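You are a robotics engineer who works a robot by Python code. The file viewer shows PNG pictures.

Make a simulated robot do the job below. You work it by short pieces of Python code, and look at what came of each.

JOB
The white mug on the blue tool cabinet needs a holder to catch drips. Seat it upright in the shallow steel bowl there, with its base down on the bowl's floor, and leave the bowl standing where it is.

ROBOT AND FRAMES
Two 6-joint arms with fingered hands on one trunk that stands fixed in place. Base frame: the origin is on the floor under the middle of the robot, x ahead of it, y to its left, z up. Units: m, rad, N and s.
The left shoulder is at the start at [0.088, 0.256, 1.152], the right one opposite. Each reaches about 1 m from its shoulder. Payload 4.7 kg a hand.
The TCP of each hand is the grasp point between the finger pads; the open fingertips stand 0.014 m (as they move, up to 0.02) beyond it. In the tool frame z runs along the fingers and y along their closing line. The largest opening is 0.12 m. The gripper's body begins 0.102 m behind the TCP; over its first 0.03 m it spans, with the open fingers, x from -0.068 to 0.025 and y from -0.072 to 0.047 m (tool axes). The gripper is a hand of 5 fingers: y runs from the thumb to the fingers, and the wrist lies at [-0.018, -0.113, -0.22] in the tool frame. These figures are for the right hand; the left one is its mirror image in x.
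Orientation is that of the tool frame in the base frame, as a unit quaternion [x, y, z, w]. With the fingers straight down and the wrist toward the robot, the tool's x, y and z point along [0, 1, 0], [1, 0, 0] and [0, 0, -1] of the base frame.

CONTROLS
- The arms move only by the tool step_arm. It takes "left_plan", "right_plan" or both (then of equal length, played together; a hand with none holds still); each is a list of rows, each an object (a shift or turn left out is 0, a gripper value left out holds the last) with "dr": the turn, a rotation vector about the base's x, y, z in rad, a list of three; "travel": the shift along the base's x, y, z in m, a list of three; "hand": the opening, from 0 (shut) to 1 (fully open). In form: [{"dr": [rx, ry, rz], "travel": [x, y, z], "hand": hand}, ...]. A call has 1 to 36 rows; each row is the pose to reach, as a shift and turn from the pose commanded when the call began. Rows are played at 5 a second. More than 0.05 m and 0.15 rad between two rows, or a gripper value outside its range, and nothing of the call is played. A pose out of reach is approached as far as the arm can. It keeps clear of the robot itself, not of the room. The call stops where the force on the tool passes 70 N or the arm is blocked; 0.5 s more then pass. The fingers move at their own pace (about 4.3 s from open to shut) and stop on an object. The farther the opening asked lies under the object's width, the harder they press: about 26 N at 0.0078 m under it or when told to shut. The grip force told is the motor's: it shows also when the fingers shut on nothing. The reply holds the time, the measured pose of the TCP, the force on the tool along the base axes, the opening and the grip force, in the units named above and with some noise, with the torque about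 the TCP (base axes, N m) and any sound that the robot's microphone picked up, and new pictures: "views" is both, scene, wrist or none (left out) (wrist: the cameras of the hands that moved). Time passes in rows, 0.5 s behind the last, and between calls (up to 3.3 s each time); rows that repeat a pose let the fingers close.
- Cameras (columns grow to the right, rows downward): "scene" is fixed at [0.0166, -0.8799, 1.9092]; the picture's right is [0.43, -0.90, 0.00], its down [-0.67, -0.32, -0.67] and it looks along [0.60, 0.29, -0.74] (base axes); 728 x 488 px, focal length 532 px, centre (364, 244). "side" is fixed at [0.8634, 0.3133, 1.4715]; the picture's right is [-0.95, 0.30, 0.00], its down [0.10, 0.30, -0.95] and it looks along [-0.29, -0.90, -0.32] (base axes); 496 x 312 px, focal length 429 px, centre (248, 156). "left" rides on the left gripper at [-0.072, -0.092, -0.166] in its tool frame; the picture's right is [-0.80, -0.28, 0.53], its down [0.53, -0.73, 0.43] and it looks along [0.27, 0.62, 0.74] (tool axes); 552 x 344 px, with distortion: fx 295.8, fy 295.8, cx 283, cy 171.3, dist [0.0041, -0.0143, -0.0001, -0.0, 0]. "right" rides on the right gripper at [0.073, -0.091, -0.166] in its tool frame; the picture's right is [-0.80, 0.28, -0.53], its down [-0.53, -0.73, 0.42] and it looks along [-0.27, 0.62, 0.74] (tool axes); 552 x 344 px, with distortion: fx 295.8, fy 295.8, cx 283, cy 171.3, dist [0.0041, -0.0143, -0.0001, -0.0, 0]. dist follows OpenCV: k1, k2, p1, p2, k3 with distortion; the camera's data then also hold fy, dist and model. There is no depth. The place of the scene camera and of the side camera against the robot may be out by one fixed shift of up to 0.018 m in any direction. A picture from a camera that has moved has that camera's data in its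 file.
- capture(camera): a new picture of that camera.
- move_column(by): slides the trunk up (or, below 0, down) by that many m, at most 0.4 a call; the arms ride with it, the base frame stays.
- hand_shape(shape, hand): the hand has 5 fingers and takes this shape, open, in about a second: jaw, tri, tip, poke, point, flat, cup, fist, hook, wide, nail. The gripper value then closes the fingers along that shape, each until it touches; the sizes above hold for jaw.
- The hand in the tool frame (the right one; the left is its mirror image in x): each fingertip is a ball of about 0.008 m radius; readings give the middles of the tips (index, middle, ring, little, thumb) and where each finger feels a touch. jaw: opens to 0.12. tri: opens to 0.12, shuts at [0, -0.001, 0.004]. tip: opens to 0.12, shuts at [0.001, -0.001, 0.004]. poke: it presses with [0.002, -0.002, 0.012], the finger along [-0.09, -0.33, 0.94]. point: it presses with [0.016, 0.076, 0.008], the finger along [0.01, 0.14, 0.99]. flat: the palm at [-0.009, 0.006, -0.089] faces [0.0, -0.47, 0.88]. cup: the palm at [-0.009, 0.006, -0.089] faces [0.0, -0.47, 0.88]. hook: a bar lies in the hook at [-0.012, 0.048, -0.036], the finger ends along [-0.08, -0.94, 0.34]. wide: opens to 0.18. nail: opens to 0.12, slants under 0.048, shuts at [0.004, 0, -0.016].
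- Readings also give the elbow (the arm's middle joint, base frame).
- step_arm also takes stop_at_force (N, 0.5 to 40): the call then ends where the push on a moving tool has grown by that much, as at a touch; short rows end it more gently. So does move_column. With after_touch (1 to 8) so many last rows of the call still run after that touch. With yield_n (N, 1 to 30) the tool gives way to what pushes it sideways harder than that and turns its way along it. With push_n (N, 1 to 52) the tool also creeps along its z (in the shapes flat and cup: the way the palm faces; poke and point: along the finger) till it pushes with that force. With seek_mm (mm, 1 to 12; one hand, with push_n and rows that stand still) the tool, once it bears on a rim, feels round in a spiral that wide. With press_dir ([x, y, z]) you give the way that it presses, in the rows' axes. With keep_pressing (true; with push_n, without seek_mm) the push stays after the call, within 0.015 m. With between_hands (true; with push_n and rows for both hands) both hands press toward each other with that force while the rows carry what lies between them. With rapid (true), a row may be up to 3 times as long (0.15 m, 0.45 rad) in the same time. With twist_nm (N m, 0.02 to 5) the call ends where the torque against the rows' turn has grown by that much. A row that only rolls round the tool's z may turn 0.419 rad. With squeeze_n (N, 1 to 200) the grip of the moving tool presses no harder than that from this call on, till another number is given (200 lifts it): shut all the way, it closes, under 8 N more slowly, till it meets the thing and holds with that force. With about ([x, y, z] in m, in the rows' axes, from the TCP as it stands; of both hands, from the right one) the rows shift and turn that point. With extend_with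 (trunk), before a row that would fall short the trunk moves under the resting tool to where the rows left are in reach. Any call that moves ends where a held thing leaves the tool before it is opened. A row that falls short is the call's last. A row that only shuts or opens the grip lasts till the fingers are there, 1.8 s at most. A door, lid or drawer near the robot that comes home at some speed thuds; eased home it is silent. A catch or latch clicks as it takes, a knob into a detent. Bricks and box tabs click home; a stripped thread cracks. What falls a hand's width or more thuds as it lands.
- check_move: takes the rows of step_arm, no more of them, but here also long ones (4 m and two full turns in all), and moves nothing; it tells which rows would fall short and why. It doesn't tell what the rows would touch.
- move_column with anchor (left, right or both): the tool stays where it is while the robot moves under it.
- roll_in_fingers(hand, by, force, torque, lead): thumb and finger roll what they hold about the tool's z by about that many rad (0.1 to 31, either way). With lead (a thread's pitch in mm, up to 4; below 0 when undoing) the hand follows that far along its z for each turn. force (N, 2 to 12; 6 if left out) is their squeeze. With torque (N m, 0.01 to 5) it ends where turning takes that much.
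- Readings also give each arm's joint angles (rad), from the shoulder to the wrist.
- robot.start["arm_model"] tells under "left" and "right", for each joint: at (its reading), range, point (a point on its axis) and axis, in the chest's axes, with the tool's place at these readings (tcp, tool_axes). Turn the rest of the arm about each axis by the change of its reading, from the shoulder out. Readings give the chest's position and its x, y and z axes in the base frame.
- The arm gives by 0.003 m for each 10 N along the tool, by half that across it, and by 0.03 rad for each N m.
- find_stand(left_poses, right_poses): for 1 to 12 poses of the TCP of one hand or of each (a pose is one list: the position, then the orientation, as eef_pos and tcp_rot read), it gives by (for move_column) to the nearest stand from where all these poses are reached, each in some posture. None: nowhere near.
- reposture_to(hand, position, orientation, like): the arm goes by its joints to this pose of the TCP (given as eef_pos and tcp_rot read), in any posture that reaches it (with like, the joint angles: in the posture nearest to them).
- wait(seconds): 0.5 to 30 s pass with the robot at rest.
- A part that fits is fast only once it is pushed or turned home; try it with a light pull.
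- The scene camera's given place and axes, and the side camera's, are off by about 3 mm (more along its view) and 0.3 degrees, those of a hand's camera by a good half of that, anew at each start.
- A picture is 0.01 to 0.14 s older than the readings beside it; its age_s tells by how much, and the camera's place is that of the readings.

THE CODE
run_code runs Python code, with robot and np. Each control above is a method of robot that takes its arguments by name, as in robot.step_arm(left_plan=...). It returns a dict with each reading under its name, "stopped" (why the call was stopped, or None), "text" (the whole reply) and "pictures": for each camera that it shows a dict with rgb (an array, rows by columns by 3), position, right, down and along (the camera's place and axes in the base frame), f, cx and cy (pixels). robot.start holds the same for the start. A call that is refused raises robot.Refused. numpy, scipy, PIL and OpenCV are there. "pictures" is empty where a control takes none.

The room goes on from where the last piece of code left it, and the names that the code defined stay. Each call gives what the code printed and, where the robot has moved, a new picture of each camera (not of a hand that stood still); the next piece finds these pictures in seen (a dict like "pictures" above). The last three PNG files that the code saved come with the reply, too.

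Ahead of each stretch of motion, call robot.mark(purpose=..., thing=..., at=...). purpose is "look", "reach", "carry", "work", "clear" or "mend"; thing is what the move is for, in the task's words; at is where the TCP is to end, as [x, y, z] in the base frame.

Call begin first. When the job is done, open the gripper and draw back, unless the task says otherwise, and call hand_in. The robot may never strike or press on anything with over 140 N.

Request:
begin()

```text
The code runs in /workdir/runs/start0.
t: 0.0
left_eef_pos: [0.6784, -0.0951, 1.3973]
left_tcp_rot: [0.707, 0.707, 0.0, -0.001]
left_ft_force: [0.2, 0.3, 0.3]
left_torque: [0.02, 0.03, -0.04]
left_grip_width: 0.1198
left_finger_force: 0.1
left_shape: jaw
left_fingertips: [[-0.0076, 0.0679, 0.0041], [0.0131, 0.0672, 0.0048], [0.0335, 0.0687, -0.0002], [0.0513, 0.0679, -0.0227], [-0.0002, -0.0689, 0.0034]]
left_joint angles: [2.178, 0.052, 0.0, 0.559, 0.237, -1.998, 0.539]
left_elbow: [0.4078, 0.0799, 1.3714]
right_eef_pos: [0.3297, -0.4423, 1.3124]
right_tcp_rot: [0.707, 0.707, 0.001, -0.002]
right_ft_force: [-0.8, 0.8, 0.7]
right_torque: [-0.03, -0.01, 0.01]
right_grip_width: 0.1195
right_finger_force: 0.1
right_shape: jaw
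right_fingertips: [[0.0065, 0.0689, 0.004], [-0.0137, 0.0687, 0.0049], [-0.0326, 0.0685, 0.0009], [-0.0511, 0.067, -0.0221], [-0.0003, -0.069, 0.0028]]
right_joint angles: [0.939, 2.18, 0.0, 2.007, 2.178, -1.59, 0.616]
right_elbow: [0.0026, -0.6234, 1.3456]
trunk travel left (down, up): [-0.595, 0.345]
chest position: [0.0027, -0.0037, 1.1181]
chest axes: [[1.0, 0.0004, -0.003], [-0.0004, 1.0, 0.0026], [0.003, -0.0026, 1.0]]
at 0 s; pictures: scene, right, left, side
```

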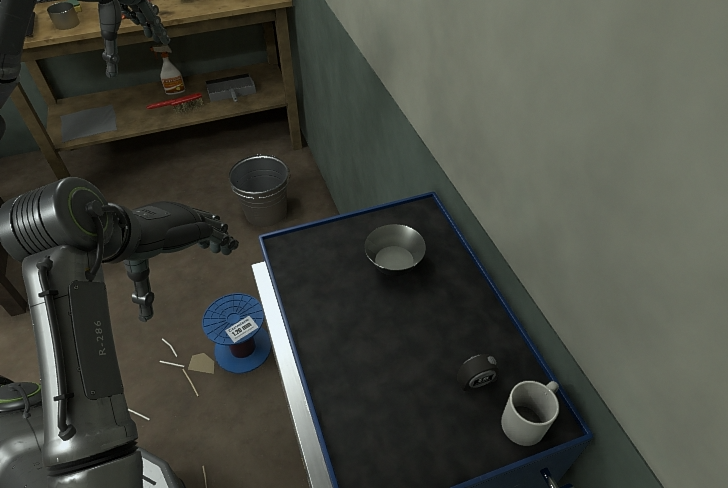

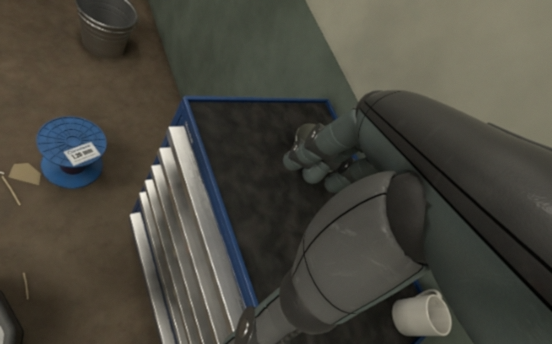

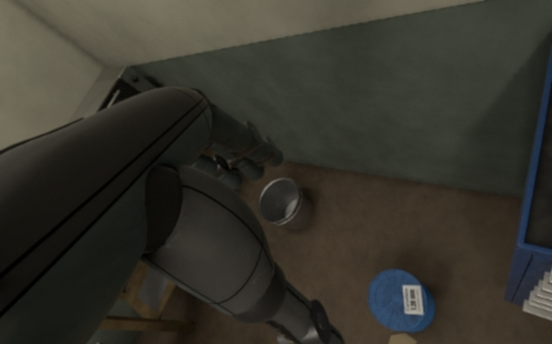

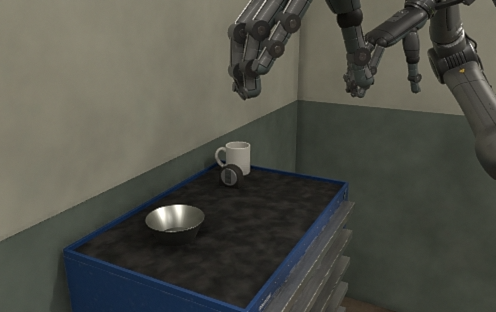

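```python
from PIL import Image
import pprint
S=robot.start
print(S.keys())
P=S['pictures']
for k,v in P.items():
    print(k,{a:(b if a!='rgb' else b.shape) for a,b in v.items()})
pprint.pprint(S['arm_model'])
def crop(p,box,s,name):
    im=Image.fromarray(p['rgb']).crop(box); im=im.resize((im.width*s,im.height*s),Image.BICUBIC); im.save(name)
crop(P['scene'],(440,330,600,470),6,'a.png')
crop(P['side'],(130,125,290,255),6,'b.png')
crop(P['scene'],(340,200,460,300),8,'c.png')
```

```text
dict_keys(['stopped', 'text', 't', 'left_eef_pos', 'left_tcp_rot', 'left_ft_force', 'left_torque', 'left_grip_width', 'left_finger_force', 'left_shape', 'left_fingertips', 'left_joint angles', 'left_elbow', 'right_eef_pos', 'right_tcp_rot', 'right_ft_force', 'right_torque', 'right_grip_width', 'right_finger_force', 'right_shape', 'right_fingertips', 'right_joint angles', 'right_elbow', 'trunk travel left (down, up)', 'chest position', 'chest axes', 'pictures', 'arm_model'])
scene {'position': array([ 0.0166, -0.8799,  1.9092]), 'right': array([ 0.4345, -0.9007,  0.    ]), 'down': array([-0.6699, -0.3232, -0.6685]), 'along': array([ 0.6021,  0.2905, -0.7438]), 'f': 531.8, 'cx': 364.0, 'cy': 244.0, 'age_s': 0.034, 'rgb': (488, 728, 3)}
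right {'position': array([ 0.2393, -0.3687,  1.4799]), 'right': array([ 0.2804, -0.804 ,  0.5245]), 'down': array([-0.7322, -0.5325, -0.4247]), 'along': array([ 0.6207, -0.2649, -0.7379]), 'f': 295.8, 'cx': 283.0, 'cy': 171.3, 'fy': 295.8, 'dist': array([ 0.0041, -0.0143, -0.0001, -0.    ,  0.    ]), 'model': 'radial', 'age_s': 0.033, 'rgb': (344, 552, 3)}
left {'position': array([ 0.5878, -0.1668,  1.5635]), 'right': array([-0.2788, -0.8031, -0.5266]), 'down': array([-0.7333,  0.532 , -0.4233]), 'along': array([ 0.6201,  0.2681, -0.7373]), 'f': 295.8, 'cx': 283.0, 'cy': 171.3, 'fy': 295.8, 'dist': array([ 0.0041, -0.0143, -0.0001, -0.    ,  0.    ]), 'model': 'radial', 'age_s': 0.028, 'rgb': (344, 552, 3)}
side {'position': array([0.8634, 0.3133, 1.4715]), 'right': array([-0.953 ,  0.3028,  0.    ]), 'down': array([ 0.0957,  0.3011, -0.9488]), 'along': array([-0.2873, -0.9042, -0.3159]), 'f': 428.6, 'cx': 248.0, 'cy': 156.0, 'age_s': 0.029, 'rgb': (312, 496, 3)}
{'left': {'at': [2.17887, 0.05201, 0.0, 0.55798, 0.23789, -1.99858, 0.53948],
          'axis': [[0.0009, -0.9561, -0.293],
                   [-0.5737, -0.2405, 0.783],
                   [0.0, 0.0, 0.0],
                   [-0.2002, -0.8858, -0.4188],
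                   [-0.37, 0.4641, -0.8048],
                   [-0.4083, -0.8594, -0.3079],
                   [-0.6058, 0.0028, 0.7956]],
          'point': [[0.0666, 0.1942, 0.0],
                    [0.0849, 0.2595, 0.0334],
                    [0.1866, 0.2086, 0.0923],
                    [0.4054, 0.0822, 0.2552],
                    [0.4734, 0.0336, 0.3255],
                    [0.5554, -0.0693, 0.504],
                    [0.5887, -0.0695, 0.4602]],
          'range': [[-1.15192, 2.96706],
                    [-0.40143, 2.56563],
                    [0.0, 0.0],
                    [0.03491, 2.51327],
                    [-2.86234, 2.86234],
                    [-2.00713, 2.00713],
                    [-3.00197, 3.00197]],
          'slides': [False, False, False, False, False, False, False],
          'tcp': [0.6699, -0.088, 0.2843],
          'tool_axes': [[-0.0005, 1.0, -0.0039],
                        [1.0, 0.0005, 0.005],
                        [0.005, -0.0039, -1.0]]},
 'right': {'at': [0.93881, 2.18061, 0.0, 2.00783, 2.17835, -1.58947, 0.61575],
           'axis': [[-0.0009, -0.9546, 0.298],
                    [-0.5884, -0.2405, -0.772],
                    [0.0, 0.0, 0.0],
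                    [-0.7698, 0.4587, 0.4438],
                    [0.6378, 0.58, 0.5068],
                    [0.4599, -0.8146, 0.3534],
                    [0.6058, -0.0032, -0.7956]],
           'point': [[0.0666, -0.1883, 0.001],
                     [0.0846, -0.2612, 0.01],
                     [0.0529, -0.3707, 0.0683],
                     [-0.0019, -0.6186, 0.2293],
                     [0.0654, -0.5799, 0.3061],
                     [0.2068, -0.4513, 0.4185],
                     [0.2401, -0.4515, 0.3747]],
           'range': [[-1.15192, 2.96706],
                     [-0.40143, 2.56563],
                     [0.0, 0.0],
                     [0.03491, 2.51327],
                     [-2.86234, 2.86234],
                     [-2.00713, 2.00713],
                     [-3.00197, 3.00197]],
           'slides': [False, False, False, False, False, False, False],
           'tcp': [0.3213, -0.4344, 0.1987],
           'tool_axes': [[-0.0004, 1.0, -0.0043],
                         [1.0, 0.0004, 0.005],
                         [0.005, -0.0043, -1.0]]}}
at 0 s; pictures: a.png, b.png, c.png
```

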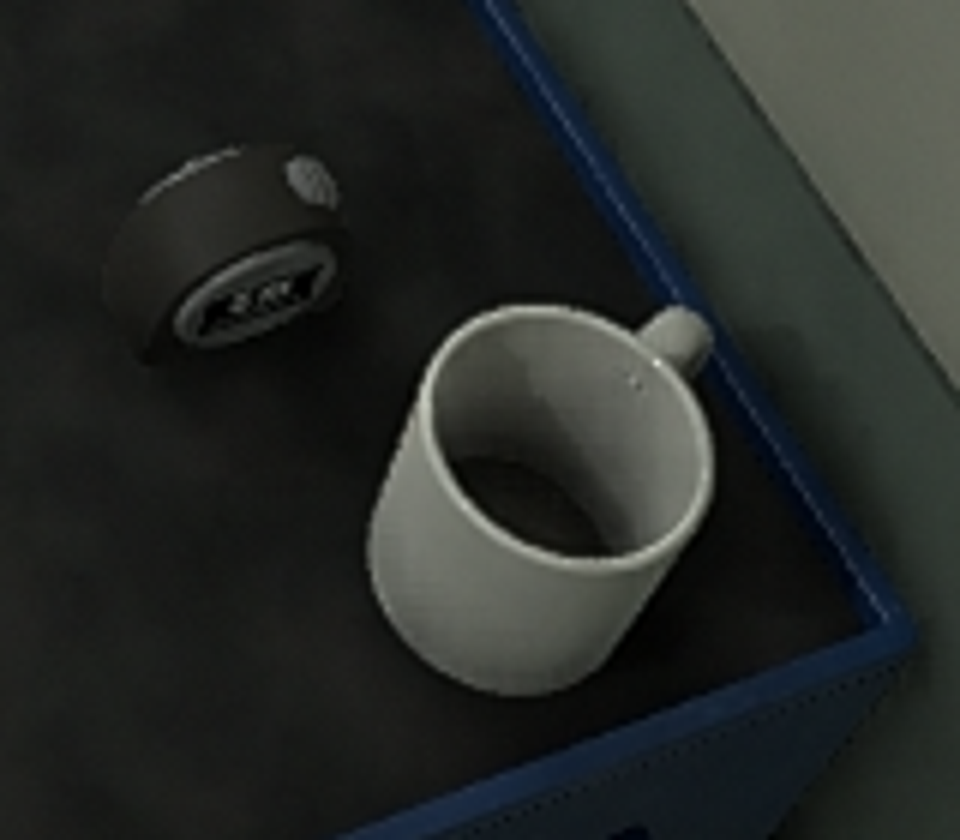

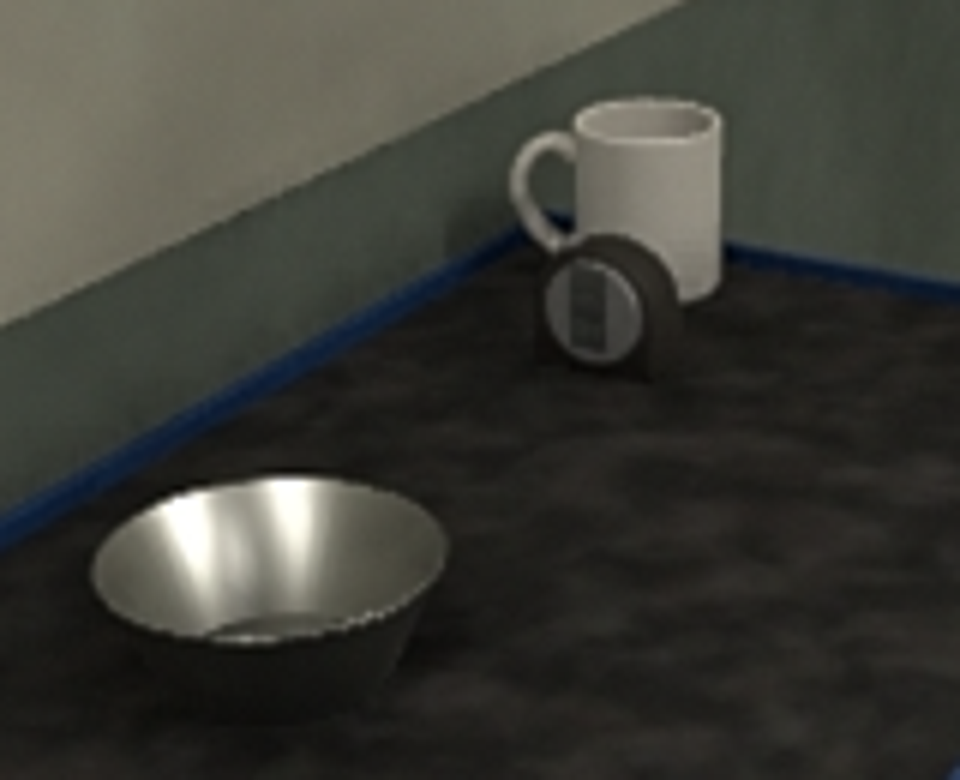

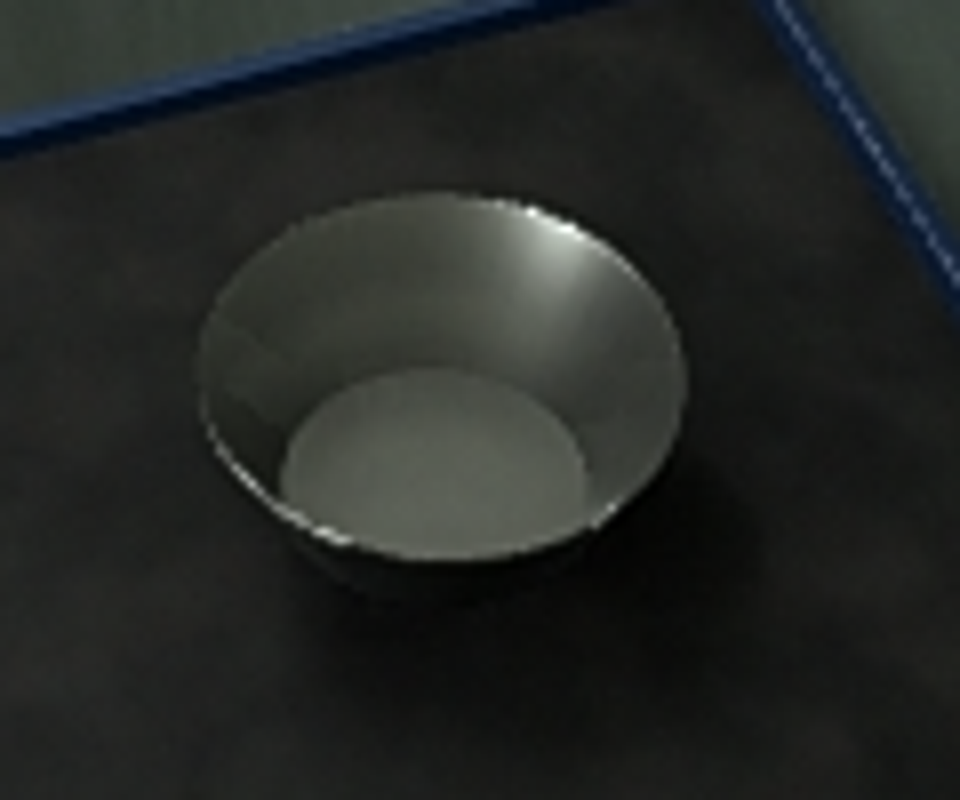

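```python
from scipy.optimize import least_squares
from scipy.spatial.transform import Rotation as Rot
import cv2
def proj(p,X):
    X=np.atleast_2d(X)-p['position']
    x=X@p['right']/(X@p['along']); y=X@p['down']/(X@p['along'])
    if 'dist' in p:
        k=p['dist']; r2=x*x+y*y; s=1+k[0]*r2+k[1]*r2*r2
        x,y=x*s+2*k[2]*x*y+k[3]*(r2+2*x*x),y*s+k[2]*(r2+2*y*y)+2*k[3]*x*y
    return np.c_[p['cx']+p['f']*x,p['cy']+p['f']*y]
def ray(p,u,v):
    x=(u-p['cx'])/p['f']; y=(v-p['cy'])/p['f']
    if 'dist' in p:
        x0,y0=x,y;k=p['dist']
        for i in range(20):
            r2=x*x+y*y; s=1+k[0]*r2+k[1]*r2*r2; x=x0/s;y=y0/s
    d=p['along']+x*p['right']+y*p['down']; return d/np.linalg.norm(d)
def onz(p,u,v,z):
    d=ray(p,u,v); return p['position']+d*(z-p['position'][2])/d[2]
def tri(obs):
    A=np.zeros((3,3));b=np.zeros(3)
    for p,u,v in obs:
        d=ray(p,u,v);M=np.eye(3)-np.outer(d,d);A+=M;b+=M@p['position']
    X=np.linalg.solve(A,b)
    return X,[ (proj(p,X)[0]-[u,v]).round(1) for p,u,v in obs]
def circ(c,n=720):
    t=np.linspace(0,2*np.pi,n); return np.c_[c[0]+c[3]*np.cos(t),c[1]+c[3]*np.sin(t),np.full(n,c[2])]
def cres(c,p,pts):
    q=proj(p,circ(c)).astype(np.float32)
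    return np.array([cv2.pointPolygonTest(q,(float(a),float(b)),True) for a,b in pts])
def un(pts,box,s): return np.array(pts)/s+np.array(box[:2])
def fit(obs,c0):
    r=least_squares(lambda c:np.concatenate([cres(c,p,pts) for p,pts in obs]),c0,diff_step=None,x_scale=0.01,jac=lambda c:np.array([(np.concatenate([cres(c+e*2e-4,p,pts) for p,pts in obs])-np.concatenate([cres(c-e*2e-4,p,pts) for p,pts in obs]))/4e-4 for e in np.eye(4)]).T)
    return r.x.round(4),r.fun.round(1)
mug_sc=un([(420,395),(445,340),(490,310),(540,304),(600,320),(660,360),(700,410),(714,465),(700,520),(660,560),(600,574),(540,560),(480,520),(435,460)],(440,330),6)
mug_sd=un([(573,120),(600,103),(648,97),(695,103),(722,120),(695,139),(648,145),(600,140)],(130,125),6)
bowl_sc=un([(197,370),(225,290),(300,222),(430,190),(540,208),(630,265),(688,375),(660,470),(600,528),(450,563),(340,545),(250,490),(210,435)],(340,200),8)
bowl_sd=un([(91,572),(130,520),(200,487),(290,476),(380,487),(430,512),(449,548),(420,595),(350,628),(250,645),(160,633),(110,605)],(130,125),6)
print(tri([(P['scene'],534,403),(P['side'],238,145)]))
mug0,r=fit([(P['scene'],mug_sc),(P['side'],mug_sd)],[.55,-.9,1,.04]);print(mug0,r)
bowl0,r=fit([(P['scene'],bowl_sc),(P['side'],bowl_sd)],[.75,-.55,1,.07]);print(bowl0,r)
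crop(P['right'],(372,264,472,344),10,'a.png')
crop(P['right'],(160,80,360,200),5,'b.png')
crop(P['scene'],(240,170,460,290),5,'c.png')
```

```text
(array([ 0.49486104, -0.96232487,  1.06871259]), [array([-1.3,  1.4]), array([-0.8, -0.5])])
[1.092  0.8219 1.0663 1.8827] [ 23.9  26.4  23.6  17.6   8.1  -3.9 -14.3 -21.7 -25.5 -24.5 -18.3  -9.1
   2.9  15.    0.1   2.9   4.    3.    0.2  -3.   -4.   -3.2]
[ 0.7557 -0.5986  1.0219  0.069 ] [ 1.1  0.7 -0.5 -1.2 -1.4 -1.  -0.7 -0.  -0.   0.9  0.9  1.1  1.1  2.1
  1.4  0.2 -0.  -0.3 -0.8 -1.7 -1.8 -1.5 -1.4 -0.4  1.1]
at 0 s; pictures: a.png, b.png, c.png
```

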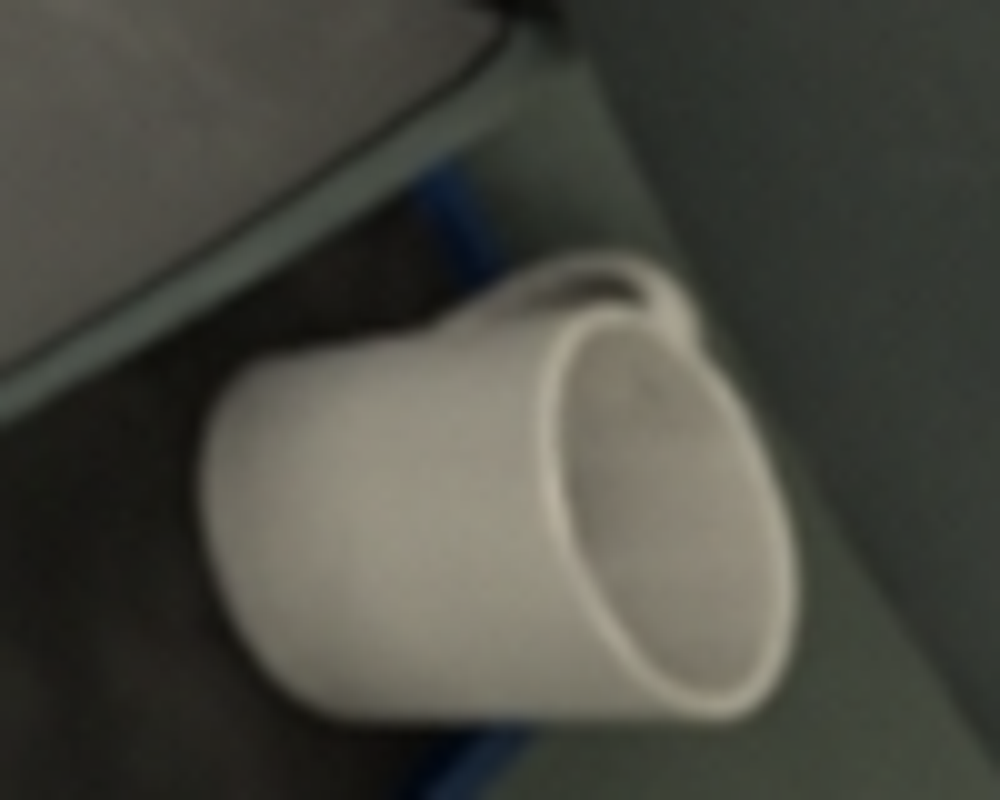

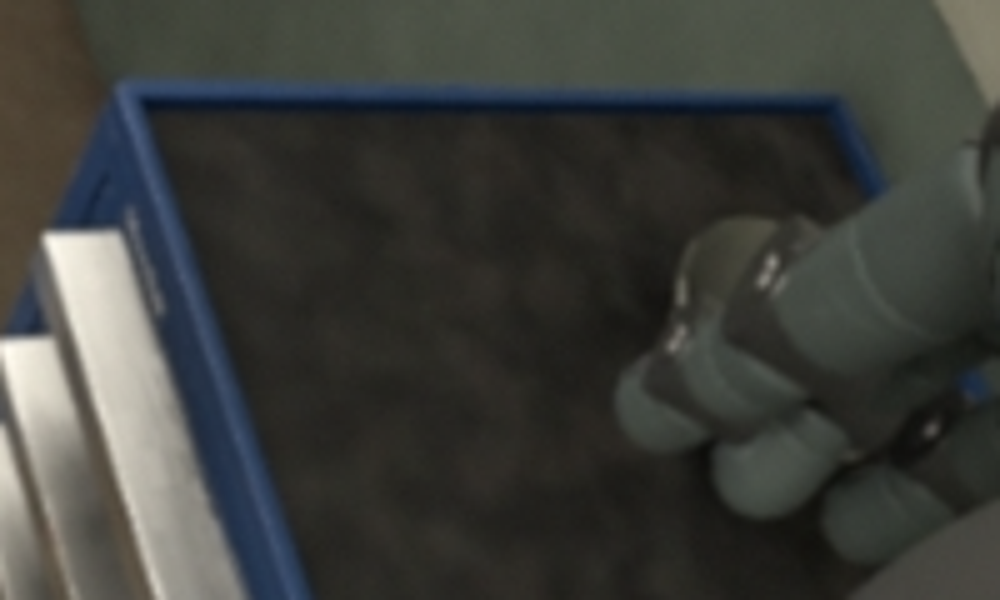

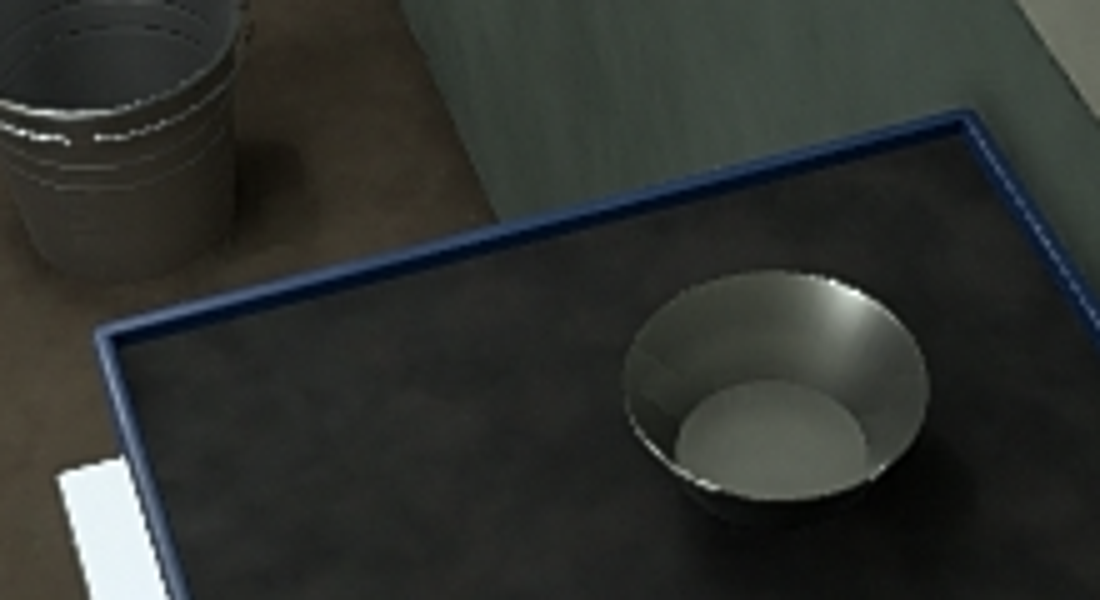

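```python
def avg(cam,n=6):
    ps=[robot.capture(camera=cam) for i in range(n)]
    ps=[q['pictures'][cam] if 'pictures' in q else q for q in ps]
    p=dict(ps[-1]); p['rgb']=np.mean([q['rgb'] for q in ps],0).round().astype(np.uint8)
    for k in ('position','right','down','along'): p[k]=np.mean([q[k] for q in ps],0)
    return p
A={c:avg(c) for c in ('scene','side','right','left')}
from PIL import ImageDraw
def show(p,box,s,name,pts=[],curves=[],g=0.7):
    im=Image.fromarray((255*(p['rgb']/255.)**g).astype(np.uint8)).crop(box); im=im.resize((im.width*s,im.height*s),Image.BICUBIC)
    d=ImageDraw.Draw(im)
    for X in pts:
        u,v=(proj(p,X)[0]-box[:2])*s; d.ellipse((u-3,v-3,u+3,v+3),fill='red')
    for C in curves:
        q=(proj(p,C)-box[:2])*s; d.line([tuple(a) for a in q],fill='lime')
    im.save(name)
def tips(S,h): return np.array(S[h+'_eef_pos'])+Rot.from_quat(S[h+'_tcp_rot']).apply(np.array(S[h+'_fingertips']))
T=list(tips(S,'left'))+list(tips(S,'right'))
show(A['scene'],(110,190,270,330),6,'a.png',T)
show(A['side'],(220,40,440,120),6,'b.png',T)
show(A['scene'],(80,0,200,100),8,'c.png',T)
```

```text
at 0 s; pictures: a.png, b.png, c.png
```

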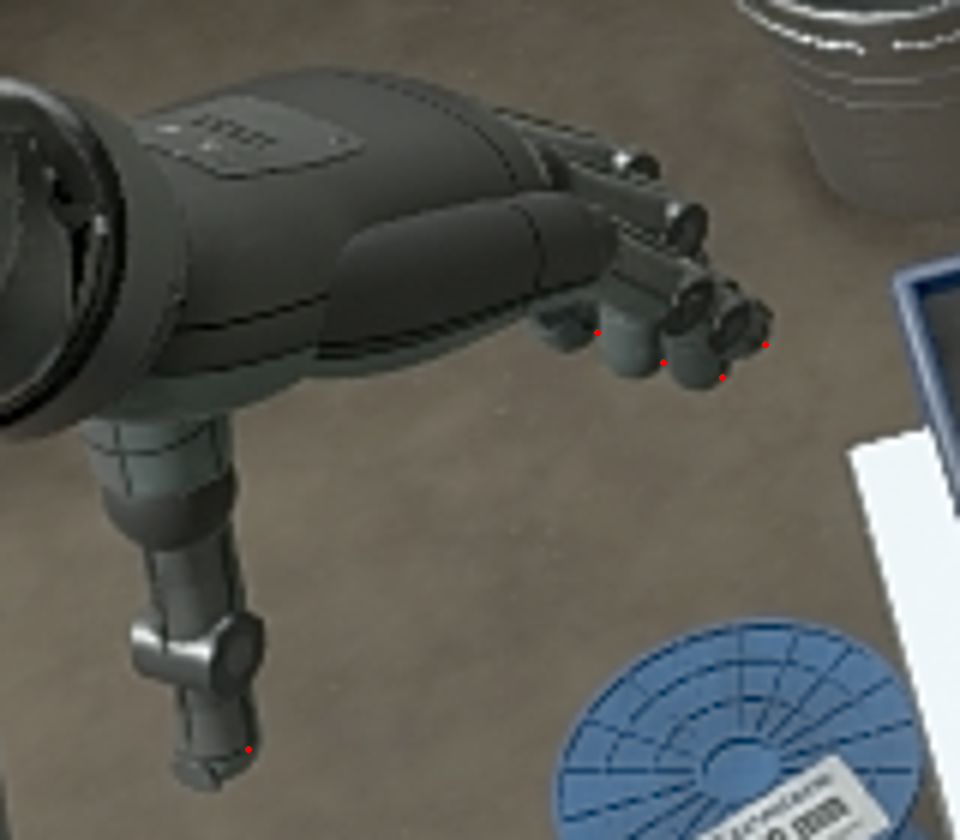

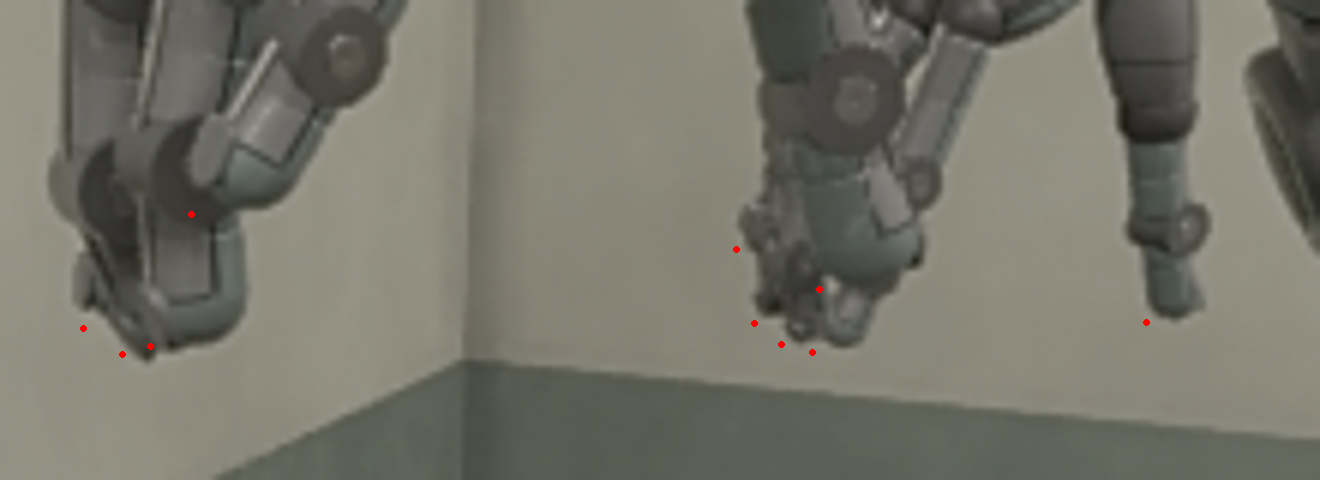

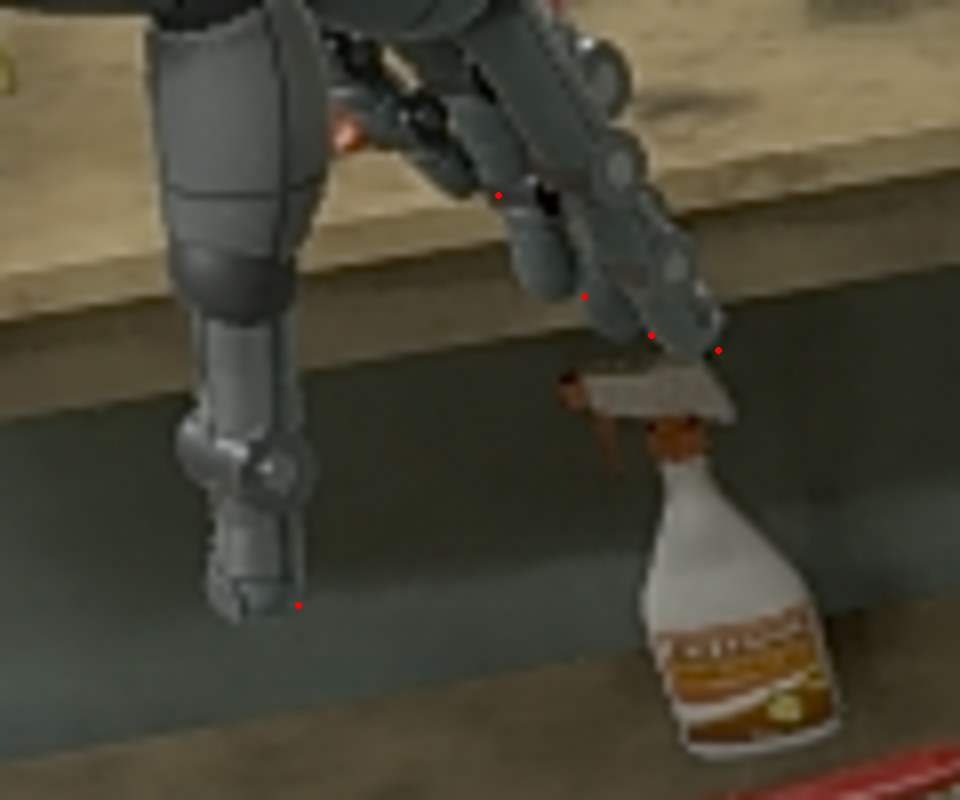

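```python
show(A['side'],(50,160,370,312),4,'a.png')
show(A['left'],(350,180,552,344),5,'b.png')
show(A['right'],(20,0,220,200),5,'c.png')
```

```text
at 0 s; pictures: a.png, b.png, c.png
```

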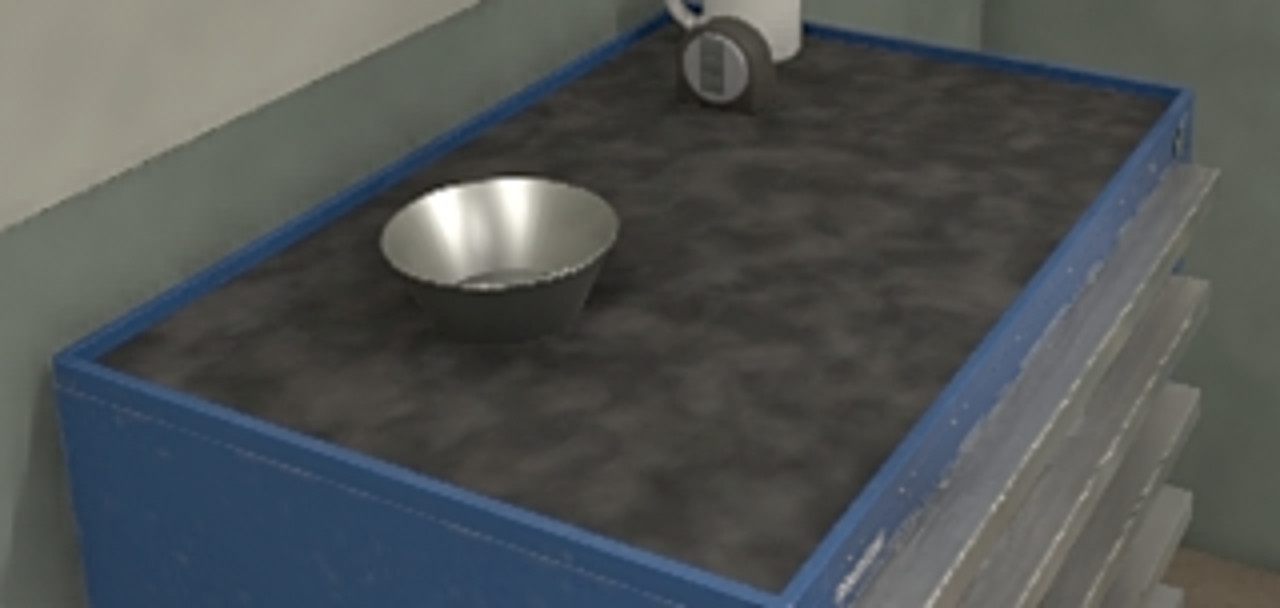

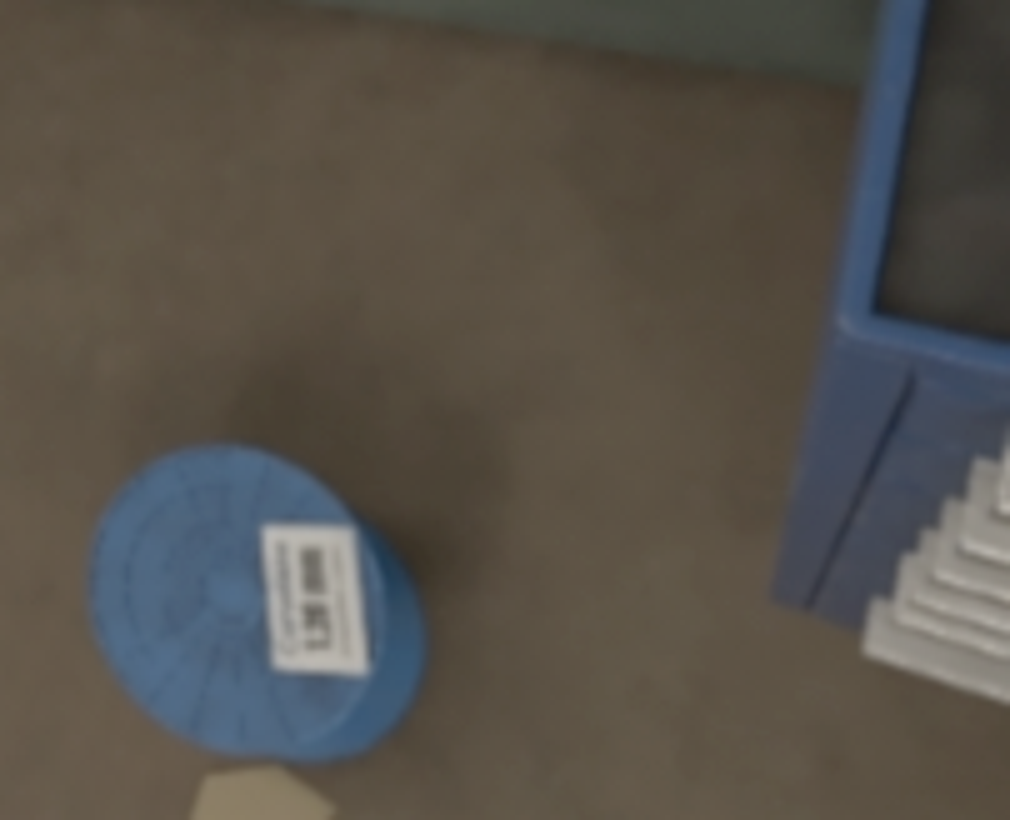

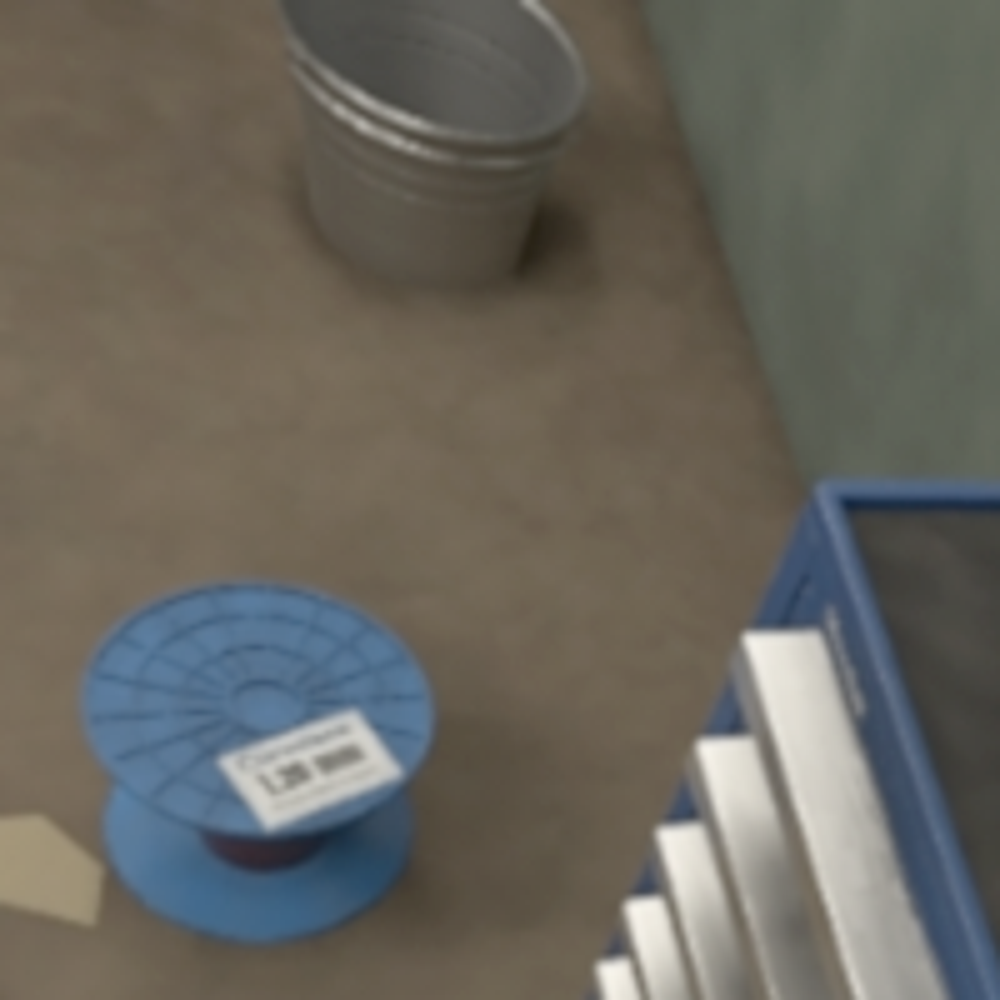

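```python
show(A['scene'],(150,280,290,400),7,'a.png')
show(A['scene'],(440,330,600,470),6,'b.png',g=0.5)
show(A['side'],(130,125,290,255),6,'c.png',g=0.5)
```

```text
at 0 s; pictures: a.png, b.png, c.png
```

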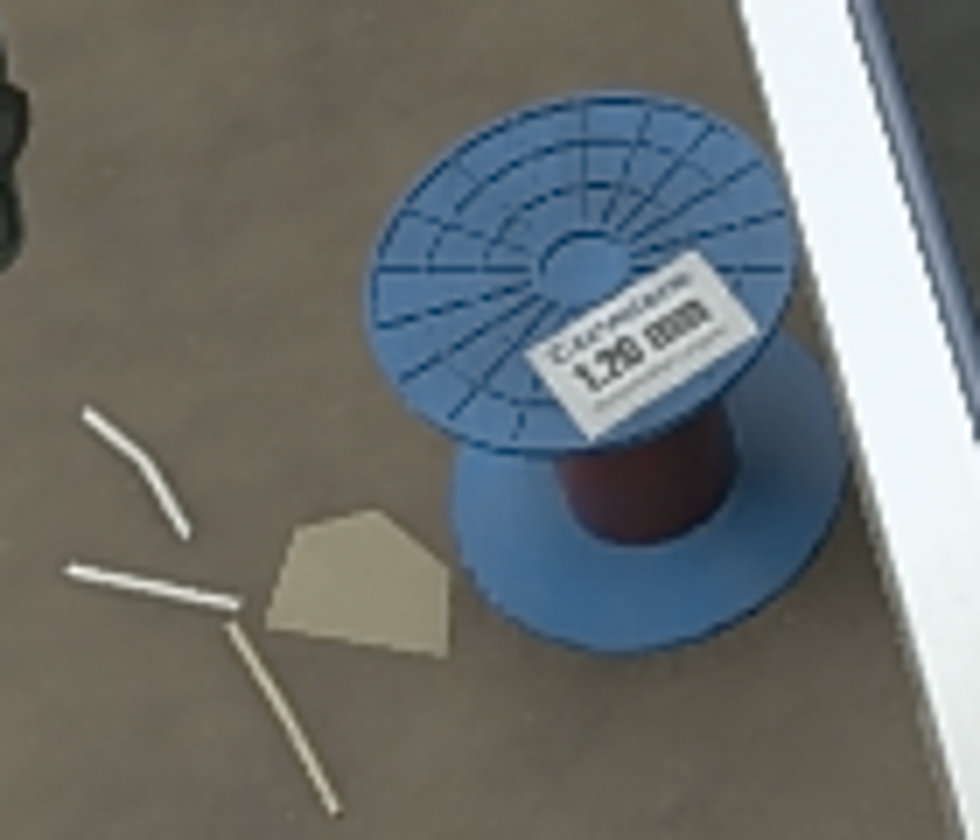

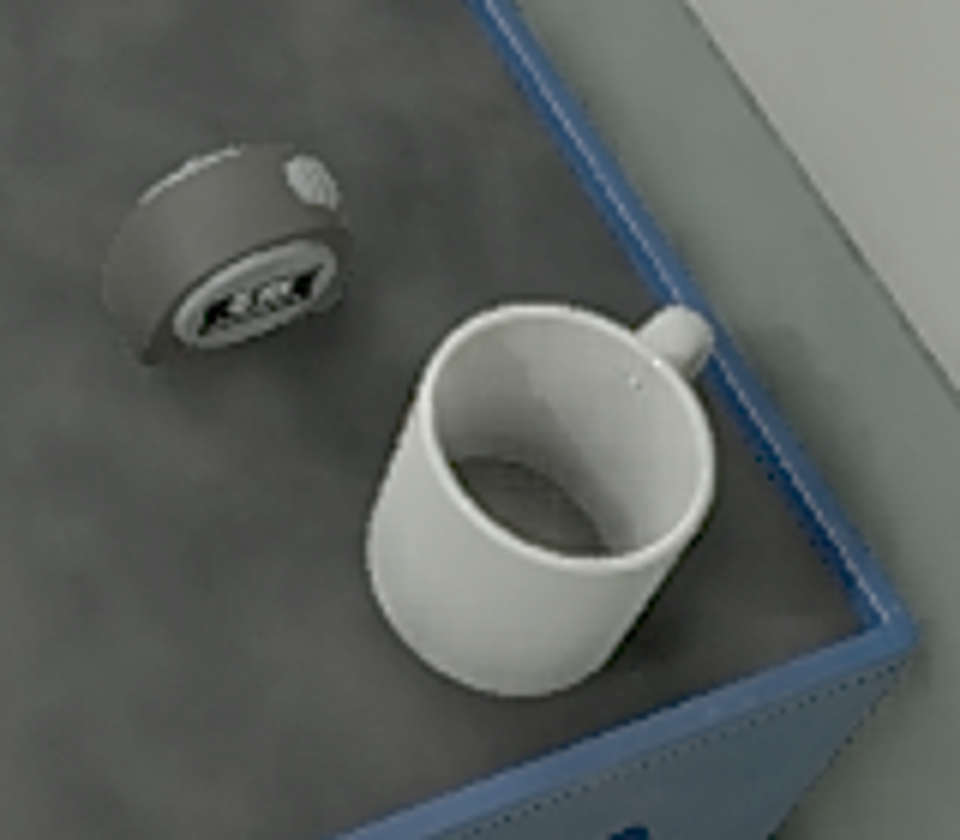

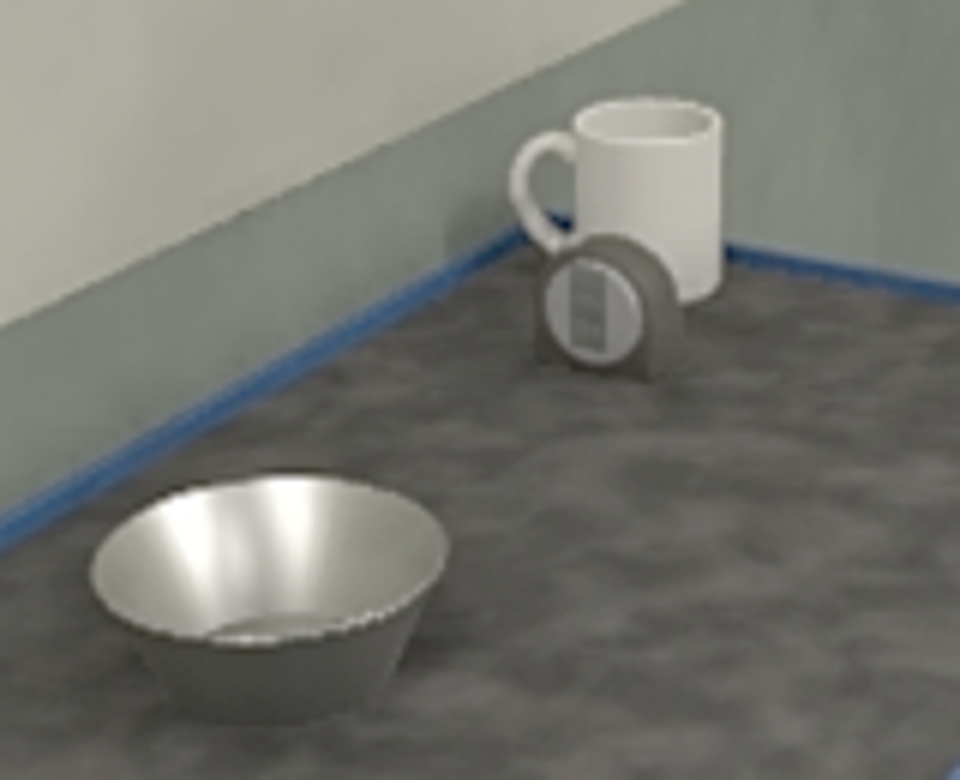

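```python
def U(u,v,box,s): return np.array([u,v])/s+np.array(box)
feat={
'C1':{'scene':U(104,333,(240,170),5),'right':U(828,490,(20,0),5),'left':U(855,322,(350,180),5),'side':U(783,603,(50,160),4)},
'C2':{'scene':U(968,113,(240,170),5),'right':U(836,96,(160,80),5),'side':U(64,358,(50,160),4)},
'C3':{'scene':U(900,628,(440,330),6)},
'C4':{'side':U(1187,92,(50,160),4)}}
for i,(a,b,c) in enumerate(zip([(525,353),(695,251),(759,334),(591,440),(450,570),(378,509)],[(218,757),(356,709),(404,774),(267,829),(104,868),(42,814)],[(275,670),(262,526),(353,525),(370,676),(335,808),(275,766)])):
    feat['L%d'%i]={'scene':U(*a,(150,280),7),'right':U(*b,(20,0),5),'left':U(*c,(350,180),5)}
TL,TR=tips(S,'left'),tips(S,'right')
known=[('scene',TR[4],U(211,755,(110,190),6)),('scene',TR[2],U(630,348,(110,190),6)),('scene',TR[1],U(692,362,(110,190),6)),('scene',TR[3],U(563,323,(110,190),6)),
('side',TR[4],U(1172,296,(220,40),6)),('side',TR[0],U(842,324,(220,40),6)),('side',TL[4],U(865,237,(220,40),6)),('side',TL[3],U(250,163,(220,40),6)),('side',TL[2],U(200,298,(220,40),6)),
('scene',TL[4],U(250,585,(80,0),8)),('scene',TL[0],U(680,327,(80,0),8)),('scene',TL[1],U(612,312,(80,0),8)),('scene',TL[2],U(543,272,(80,0),8))]
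mug_r=un([(540,430),(555,340),(610,303),(680,340),(740,410),(780,500),(800,590),(780,680),(720,722),(650,695),(590,625),(552,530)],(372,264),10)
mugb_r=un([(225,390),(203,440),(198,490),(215,580),(260,665),(310,708)],(372,264),10)
mugb_sc=un([(367,560),(385,615),(430,665),(480,690),(530,697),(580,680)],(440,330),6)
mugb_sd=un([(715,292),(690,304)],(130,125),6)
bf_sc=un([(281,480),(300,425),(360,380),(430,367),(500,380),(560,420),(587,480)],(340,200),8)
bf_sd=un([(210,633),(245,619),(290,613),(330,616)],(130,125),6)
bb_sd=un([(180,706),(215,720),(265,724),(320,716),(365,698)],(130,125),6)
circs={'mug':[('scene',mug_sc),('side',mug_sd),('right',mug_r)],'mugb':[('scene',mugb_sc),('side',mugb_sd),('right',mugb_r)],
'bowl':[('scene',bowl_sc),('side',bowl_sd),('right',un([(676,280),(690,240),(730,216),(770,217)],(160,80),5))],'bf':[('scene',bf_sc),('side',bf_sd)],'bb':[('side',bb_sd)]}
def cres(c,p,pts):
    q=proj(p,circ(c,361)); a=q[:-1]; d=q[1:]-a; out=[]
    for x in pts:
        t=np.clip(((x-a)*d).sum(1)/(d*d).sum(1),0,1); e=x-a-t[:,None]*d; n=np.linalg.norm(e,axis=1); i=n.argmin()
        out.append(n[i]*np.sign(d[i,0]*e[i,1]-d[i,1]*e[i,0]))
    return np.array(out)
def adj(p,dp,dr,sh=0):
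    q=dict(p); B=np.c_[p['right'],p['down'],p['along']]; R=Rot.from_rotvec(B@dr)
    q['position']=p['position']+B@dp+sh
    for k in ('right','down','along'): q[k]=R.apply(p[k])
    return q
cams=['scene','side','right','left']; fn=list(feat)
views={c:(c,A[c]) for c in cams}
def fix(c,p,x):
    i=cams.index(c); return adj(p,x[3+6*i:6+6*i],x[6+6*i:9+6*i],x[:3] if i<2 else 0)
def geo(x):
    g=x[27:39]
    return {'mug':g[0:4],'mugb':np.r_[g[0:2],g[4]+0.002,g[5]],'bowl':g[6:10],'bf':np.r_[g[6:8],g[4]+0.003,g[10]],'bb':np.r_[g[6:8],g[4],g[11]]}
def res(x):
    C={k:fix(c,p,x) for k,(c,p) in views.items()}
    r=[x[:3]/0.012]
    for i in range(4):
        s=1 if i<2 else .6
        r+= [x[3+6*i:6+6*i]/(np.array([.002,.002,.004])*s),x[6+6*i:9+6*i]/(.004*s)]
    X=x[39:].reshape(-1,3)
    for k,Xk in zip(fn,X):
        for c,uv in feat[k].items(): r.append((proj(C[c],Xk)[0]-uv)/0.5)
    r.append((X[1:4,2]-X[0,2])/0.0005); r.append((X[0]+X[2]-X[1]-X[3])[:2]/0.002); r.append([(X[1]-X[0])@(X[2]-X[1])/0.001])
    r.append((X[8:10,2]-0.001)/0.002)
    for c,Xk,uv in known: r.append((proj(C[c],Xk)[0]-uv)/1.2)
    G=geo(x)
    for k,o in circs.items():
        for c,pts in o: r.append(cres(G[k],C[c],pts)/0.5)
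    return np.concatenate(r)
X0=[tri([(A[c],*uv) for c,uv in feat[k].items()])[0] if len(feat[k])>1 else [onz(A[c],*uv,0.98) for c,uv in feat[k].items()][0] for k in fn]
x0=np.r_[np.zeros(27),.495,-.962,1.068,.04,.97,.04,.756,-.6,1.02,.069,.045,.046,np.ravel(X0)]
sol=least_squares(res,x0,x_scale=0.003,loss='soft_l1'); xs=sol.x
np.set_printoptions(precision=4,suppress=True,linewidth=150)
print(xs[:3]);print(xs[3:27].reshape(4,6));print(geo(xs));print(xs[39:].reshape(-1,3));print(sol.fun.round(1))
print(np.sqrt(np.diag(np.linalg.inv(sol.jac.T@sol.jac)))[27:39])
C={k:fix(c,p,xs) for k,(c,p) in views.items()}
print('handle',tri([(C['scene'],*U(680,330,(440,330),6)),(C['side'],*U(540,142,(130,125),6))]))
print('tape',tri([(C['scene'],*U(225,195,(440,330),6)),(C['side'],*U(605,238,(130,125),6))]))
```

```text
[ 0.0071 -0.001  -0.0065]
[[ 0.0009  0.0003 -0.0027 -0.0049  0.      0.0043]
 [-0.0001  0.0007 -0.0066 -0.0034 -0.0049  0.0025]
 [ 0.0003 -0.      0.0055 -0.0003 -0.0028 -0.0024]
 [ 0.0003 -0.0004 -0.0013  0.0046 -0.0024  0.0012]]
{'mug': array([ 0.5046, -0.9688,  1.053 ,  0.0405]), 'mugb': array([ 0.5046, -0.9688,  0.9586,  0.0375]), 'bowl': array([ 0.7652, -0.602 ,  1.0075,  0.0696]), 'bf': array([ 0.7652, -0.602 ,  0.9596,  0.0437]), 'bb': array([ 0.7652, -0.602 ,  0.9566,  0.0426])}
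[[ 0.6902 -0.2852  0.9653]
 [ 1.0113 -0.6042  0.9654]
 [ 0.5367 -1.082   0.9653]
 [ 0.2161 -0.7625  0.9652]
 [ 0.7729  0.0599  0.2005]
 [ 0.8711  0.0165  0.1939]
 [ 0.8412 -0.0469  0.1957]
 [ 0.7429 -0.0027  0.1998]
 [ 0.7183  0.1215  0.002 ]
 [ 0.7371  0.1851  0.0011]]
[  0.6  -0.1  -0.5   0.4   0.2  -0.7  -1.2   0.    1.1  -0.    0.4  -1.7  -0.8  -1.2   0.6   0.2  -0.    2.3  -0.1  -1.2  -1.    0.2  -0.4  -0.5
   1.9  -1.    0.5  -0.6  -0.1  -0.5  -0.1   0.6  -0.1  -0.7   0.3  -1.1   0.5   1.4   1.1  -0.6   0.2  -0.1  -0.1   0.1  -0.8  -0.   -0.1  -0.8
  -0.    0.5  -0.9   0.8  -0.1  -0.7  -0.3   0.3   0.1   1.7  -0.4  -0.2  -0.1  -0.    1.2  -0.3   0.4  -0.1  -0.4   0.3  -0.5  -0.4   1.6   0.1
   1.5 -15.6 -13.    0.1  -0.3   1.9   0.8 -21.8   5.8   0.2  -0.   -0.2  -0.2  -0.2   0.1   0.5   0.    1.   -1.9   9.2   2.3  -7.6  -1.7  24.4
   1.1   0.4  -0.5   0.   -0.2  -0.2   0.9   0.2  -0.    1.2  -0.2   0.5  -0.3  -0.   -0.5  -0.   -0.3   0.2  -0.3   0.5   0.5   0.5  -0.1  -1.2
  -1.4  -0.3  -0.1  -0.3  -0.   -0.3  -1.4  -2.3  -1.6   0.5   0.9   1.    0.4  -0.2   0.1   0.4   0.3   0.4   1.    0.4  -0.9   0.1   0.6   1.7
   0.7   0.    0.7   1.5   1.1   0.3  -0.   -0.2  -0.1   0.6   0.7   0.4   0.3  -0.7  -0.7  -0.5  -0.6  -0.4   0.1  -0.9  -1.3  -0.2   0.4   0.3
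  -0.6  -0.4  -0.2   0.7  -0.1   0.2  -0.   -0.3  -0.2   0.3   1.7   1.2   0.6  -0.1  -0.4   0.3   0.5   1.1   0.3  -1.    1.    0.6  -0.1   0.2
   0.6   0.1  -0.1  -0.1  -0.    0.2   0.4  -1.1  -0.5  -0.4  -0.5   1.   -0.1  -0.7  -0.7   0.1]
[0.002  0.003  0.0023 0.0003 0.0024 0.0007 0.0019 0.0018 0.002  0.0004 0.0008 0.0015]
handle (array([ 0.5596, -0.9926,  1.0393]), [array([ 0.1, -0.1]), array([0.1, 0. ])])
tape (array([ 0.556 , -0.8596,  1.0267]), [array([ 1.3, -1.5]), array([1.1, 0.6])])
at 0 s; pictures: none, as the robot has not moved
```

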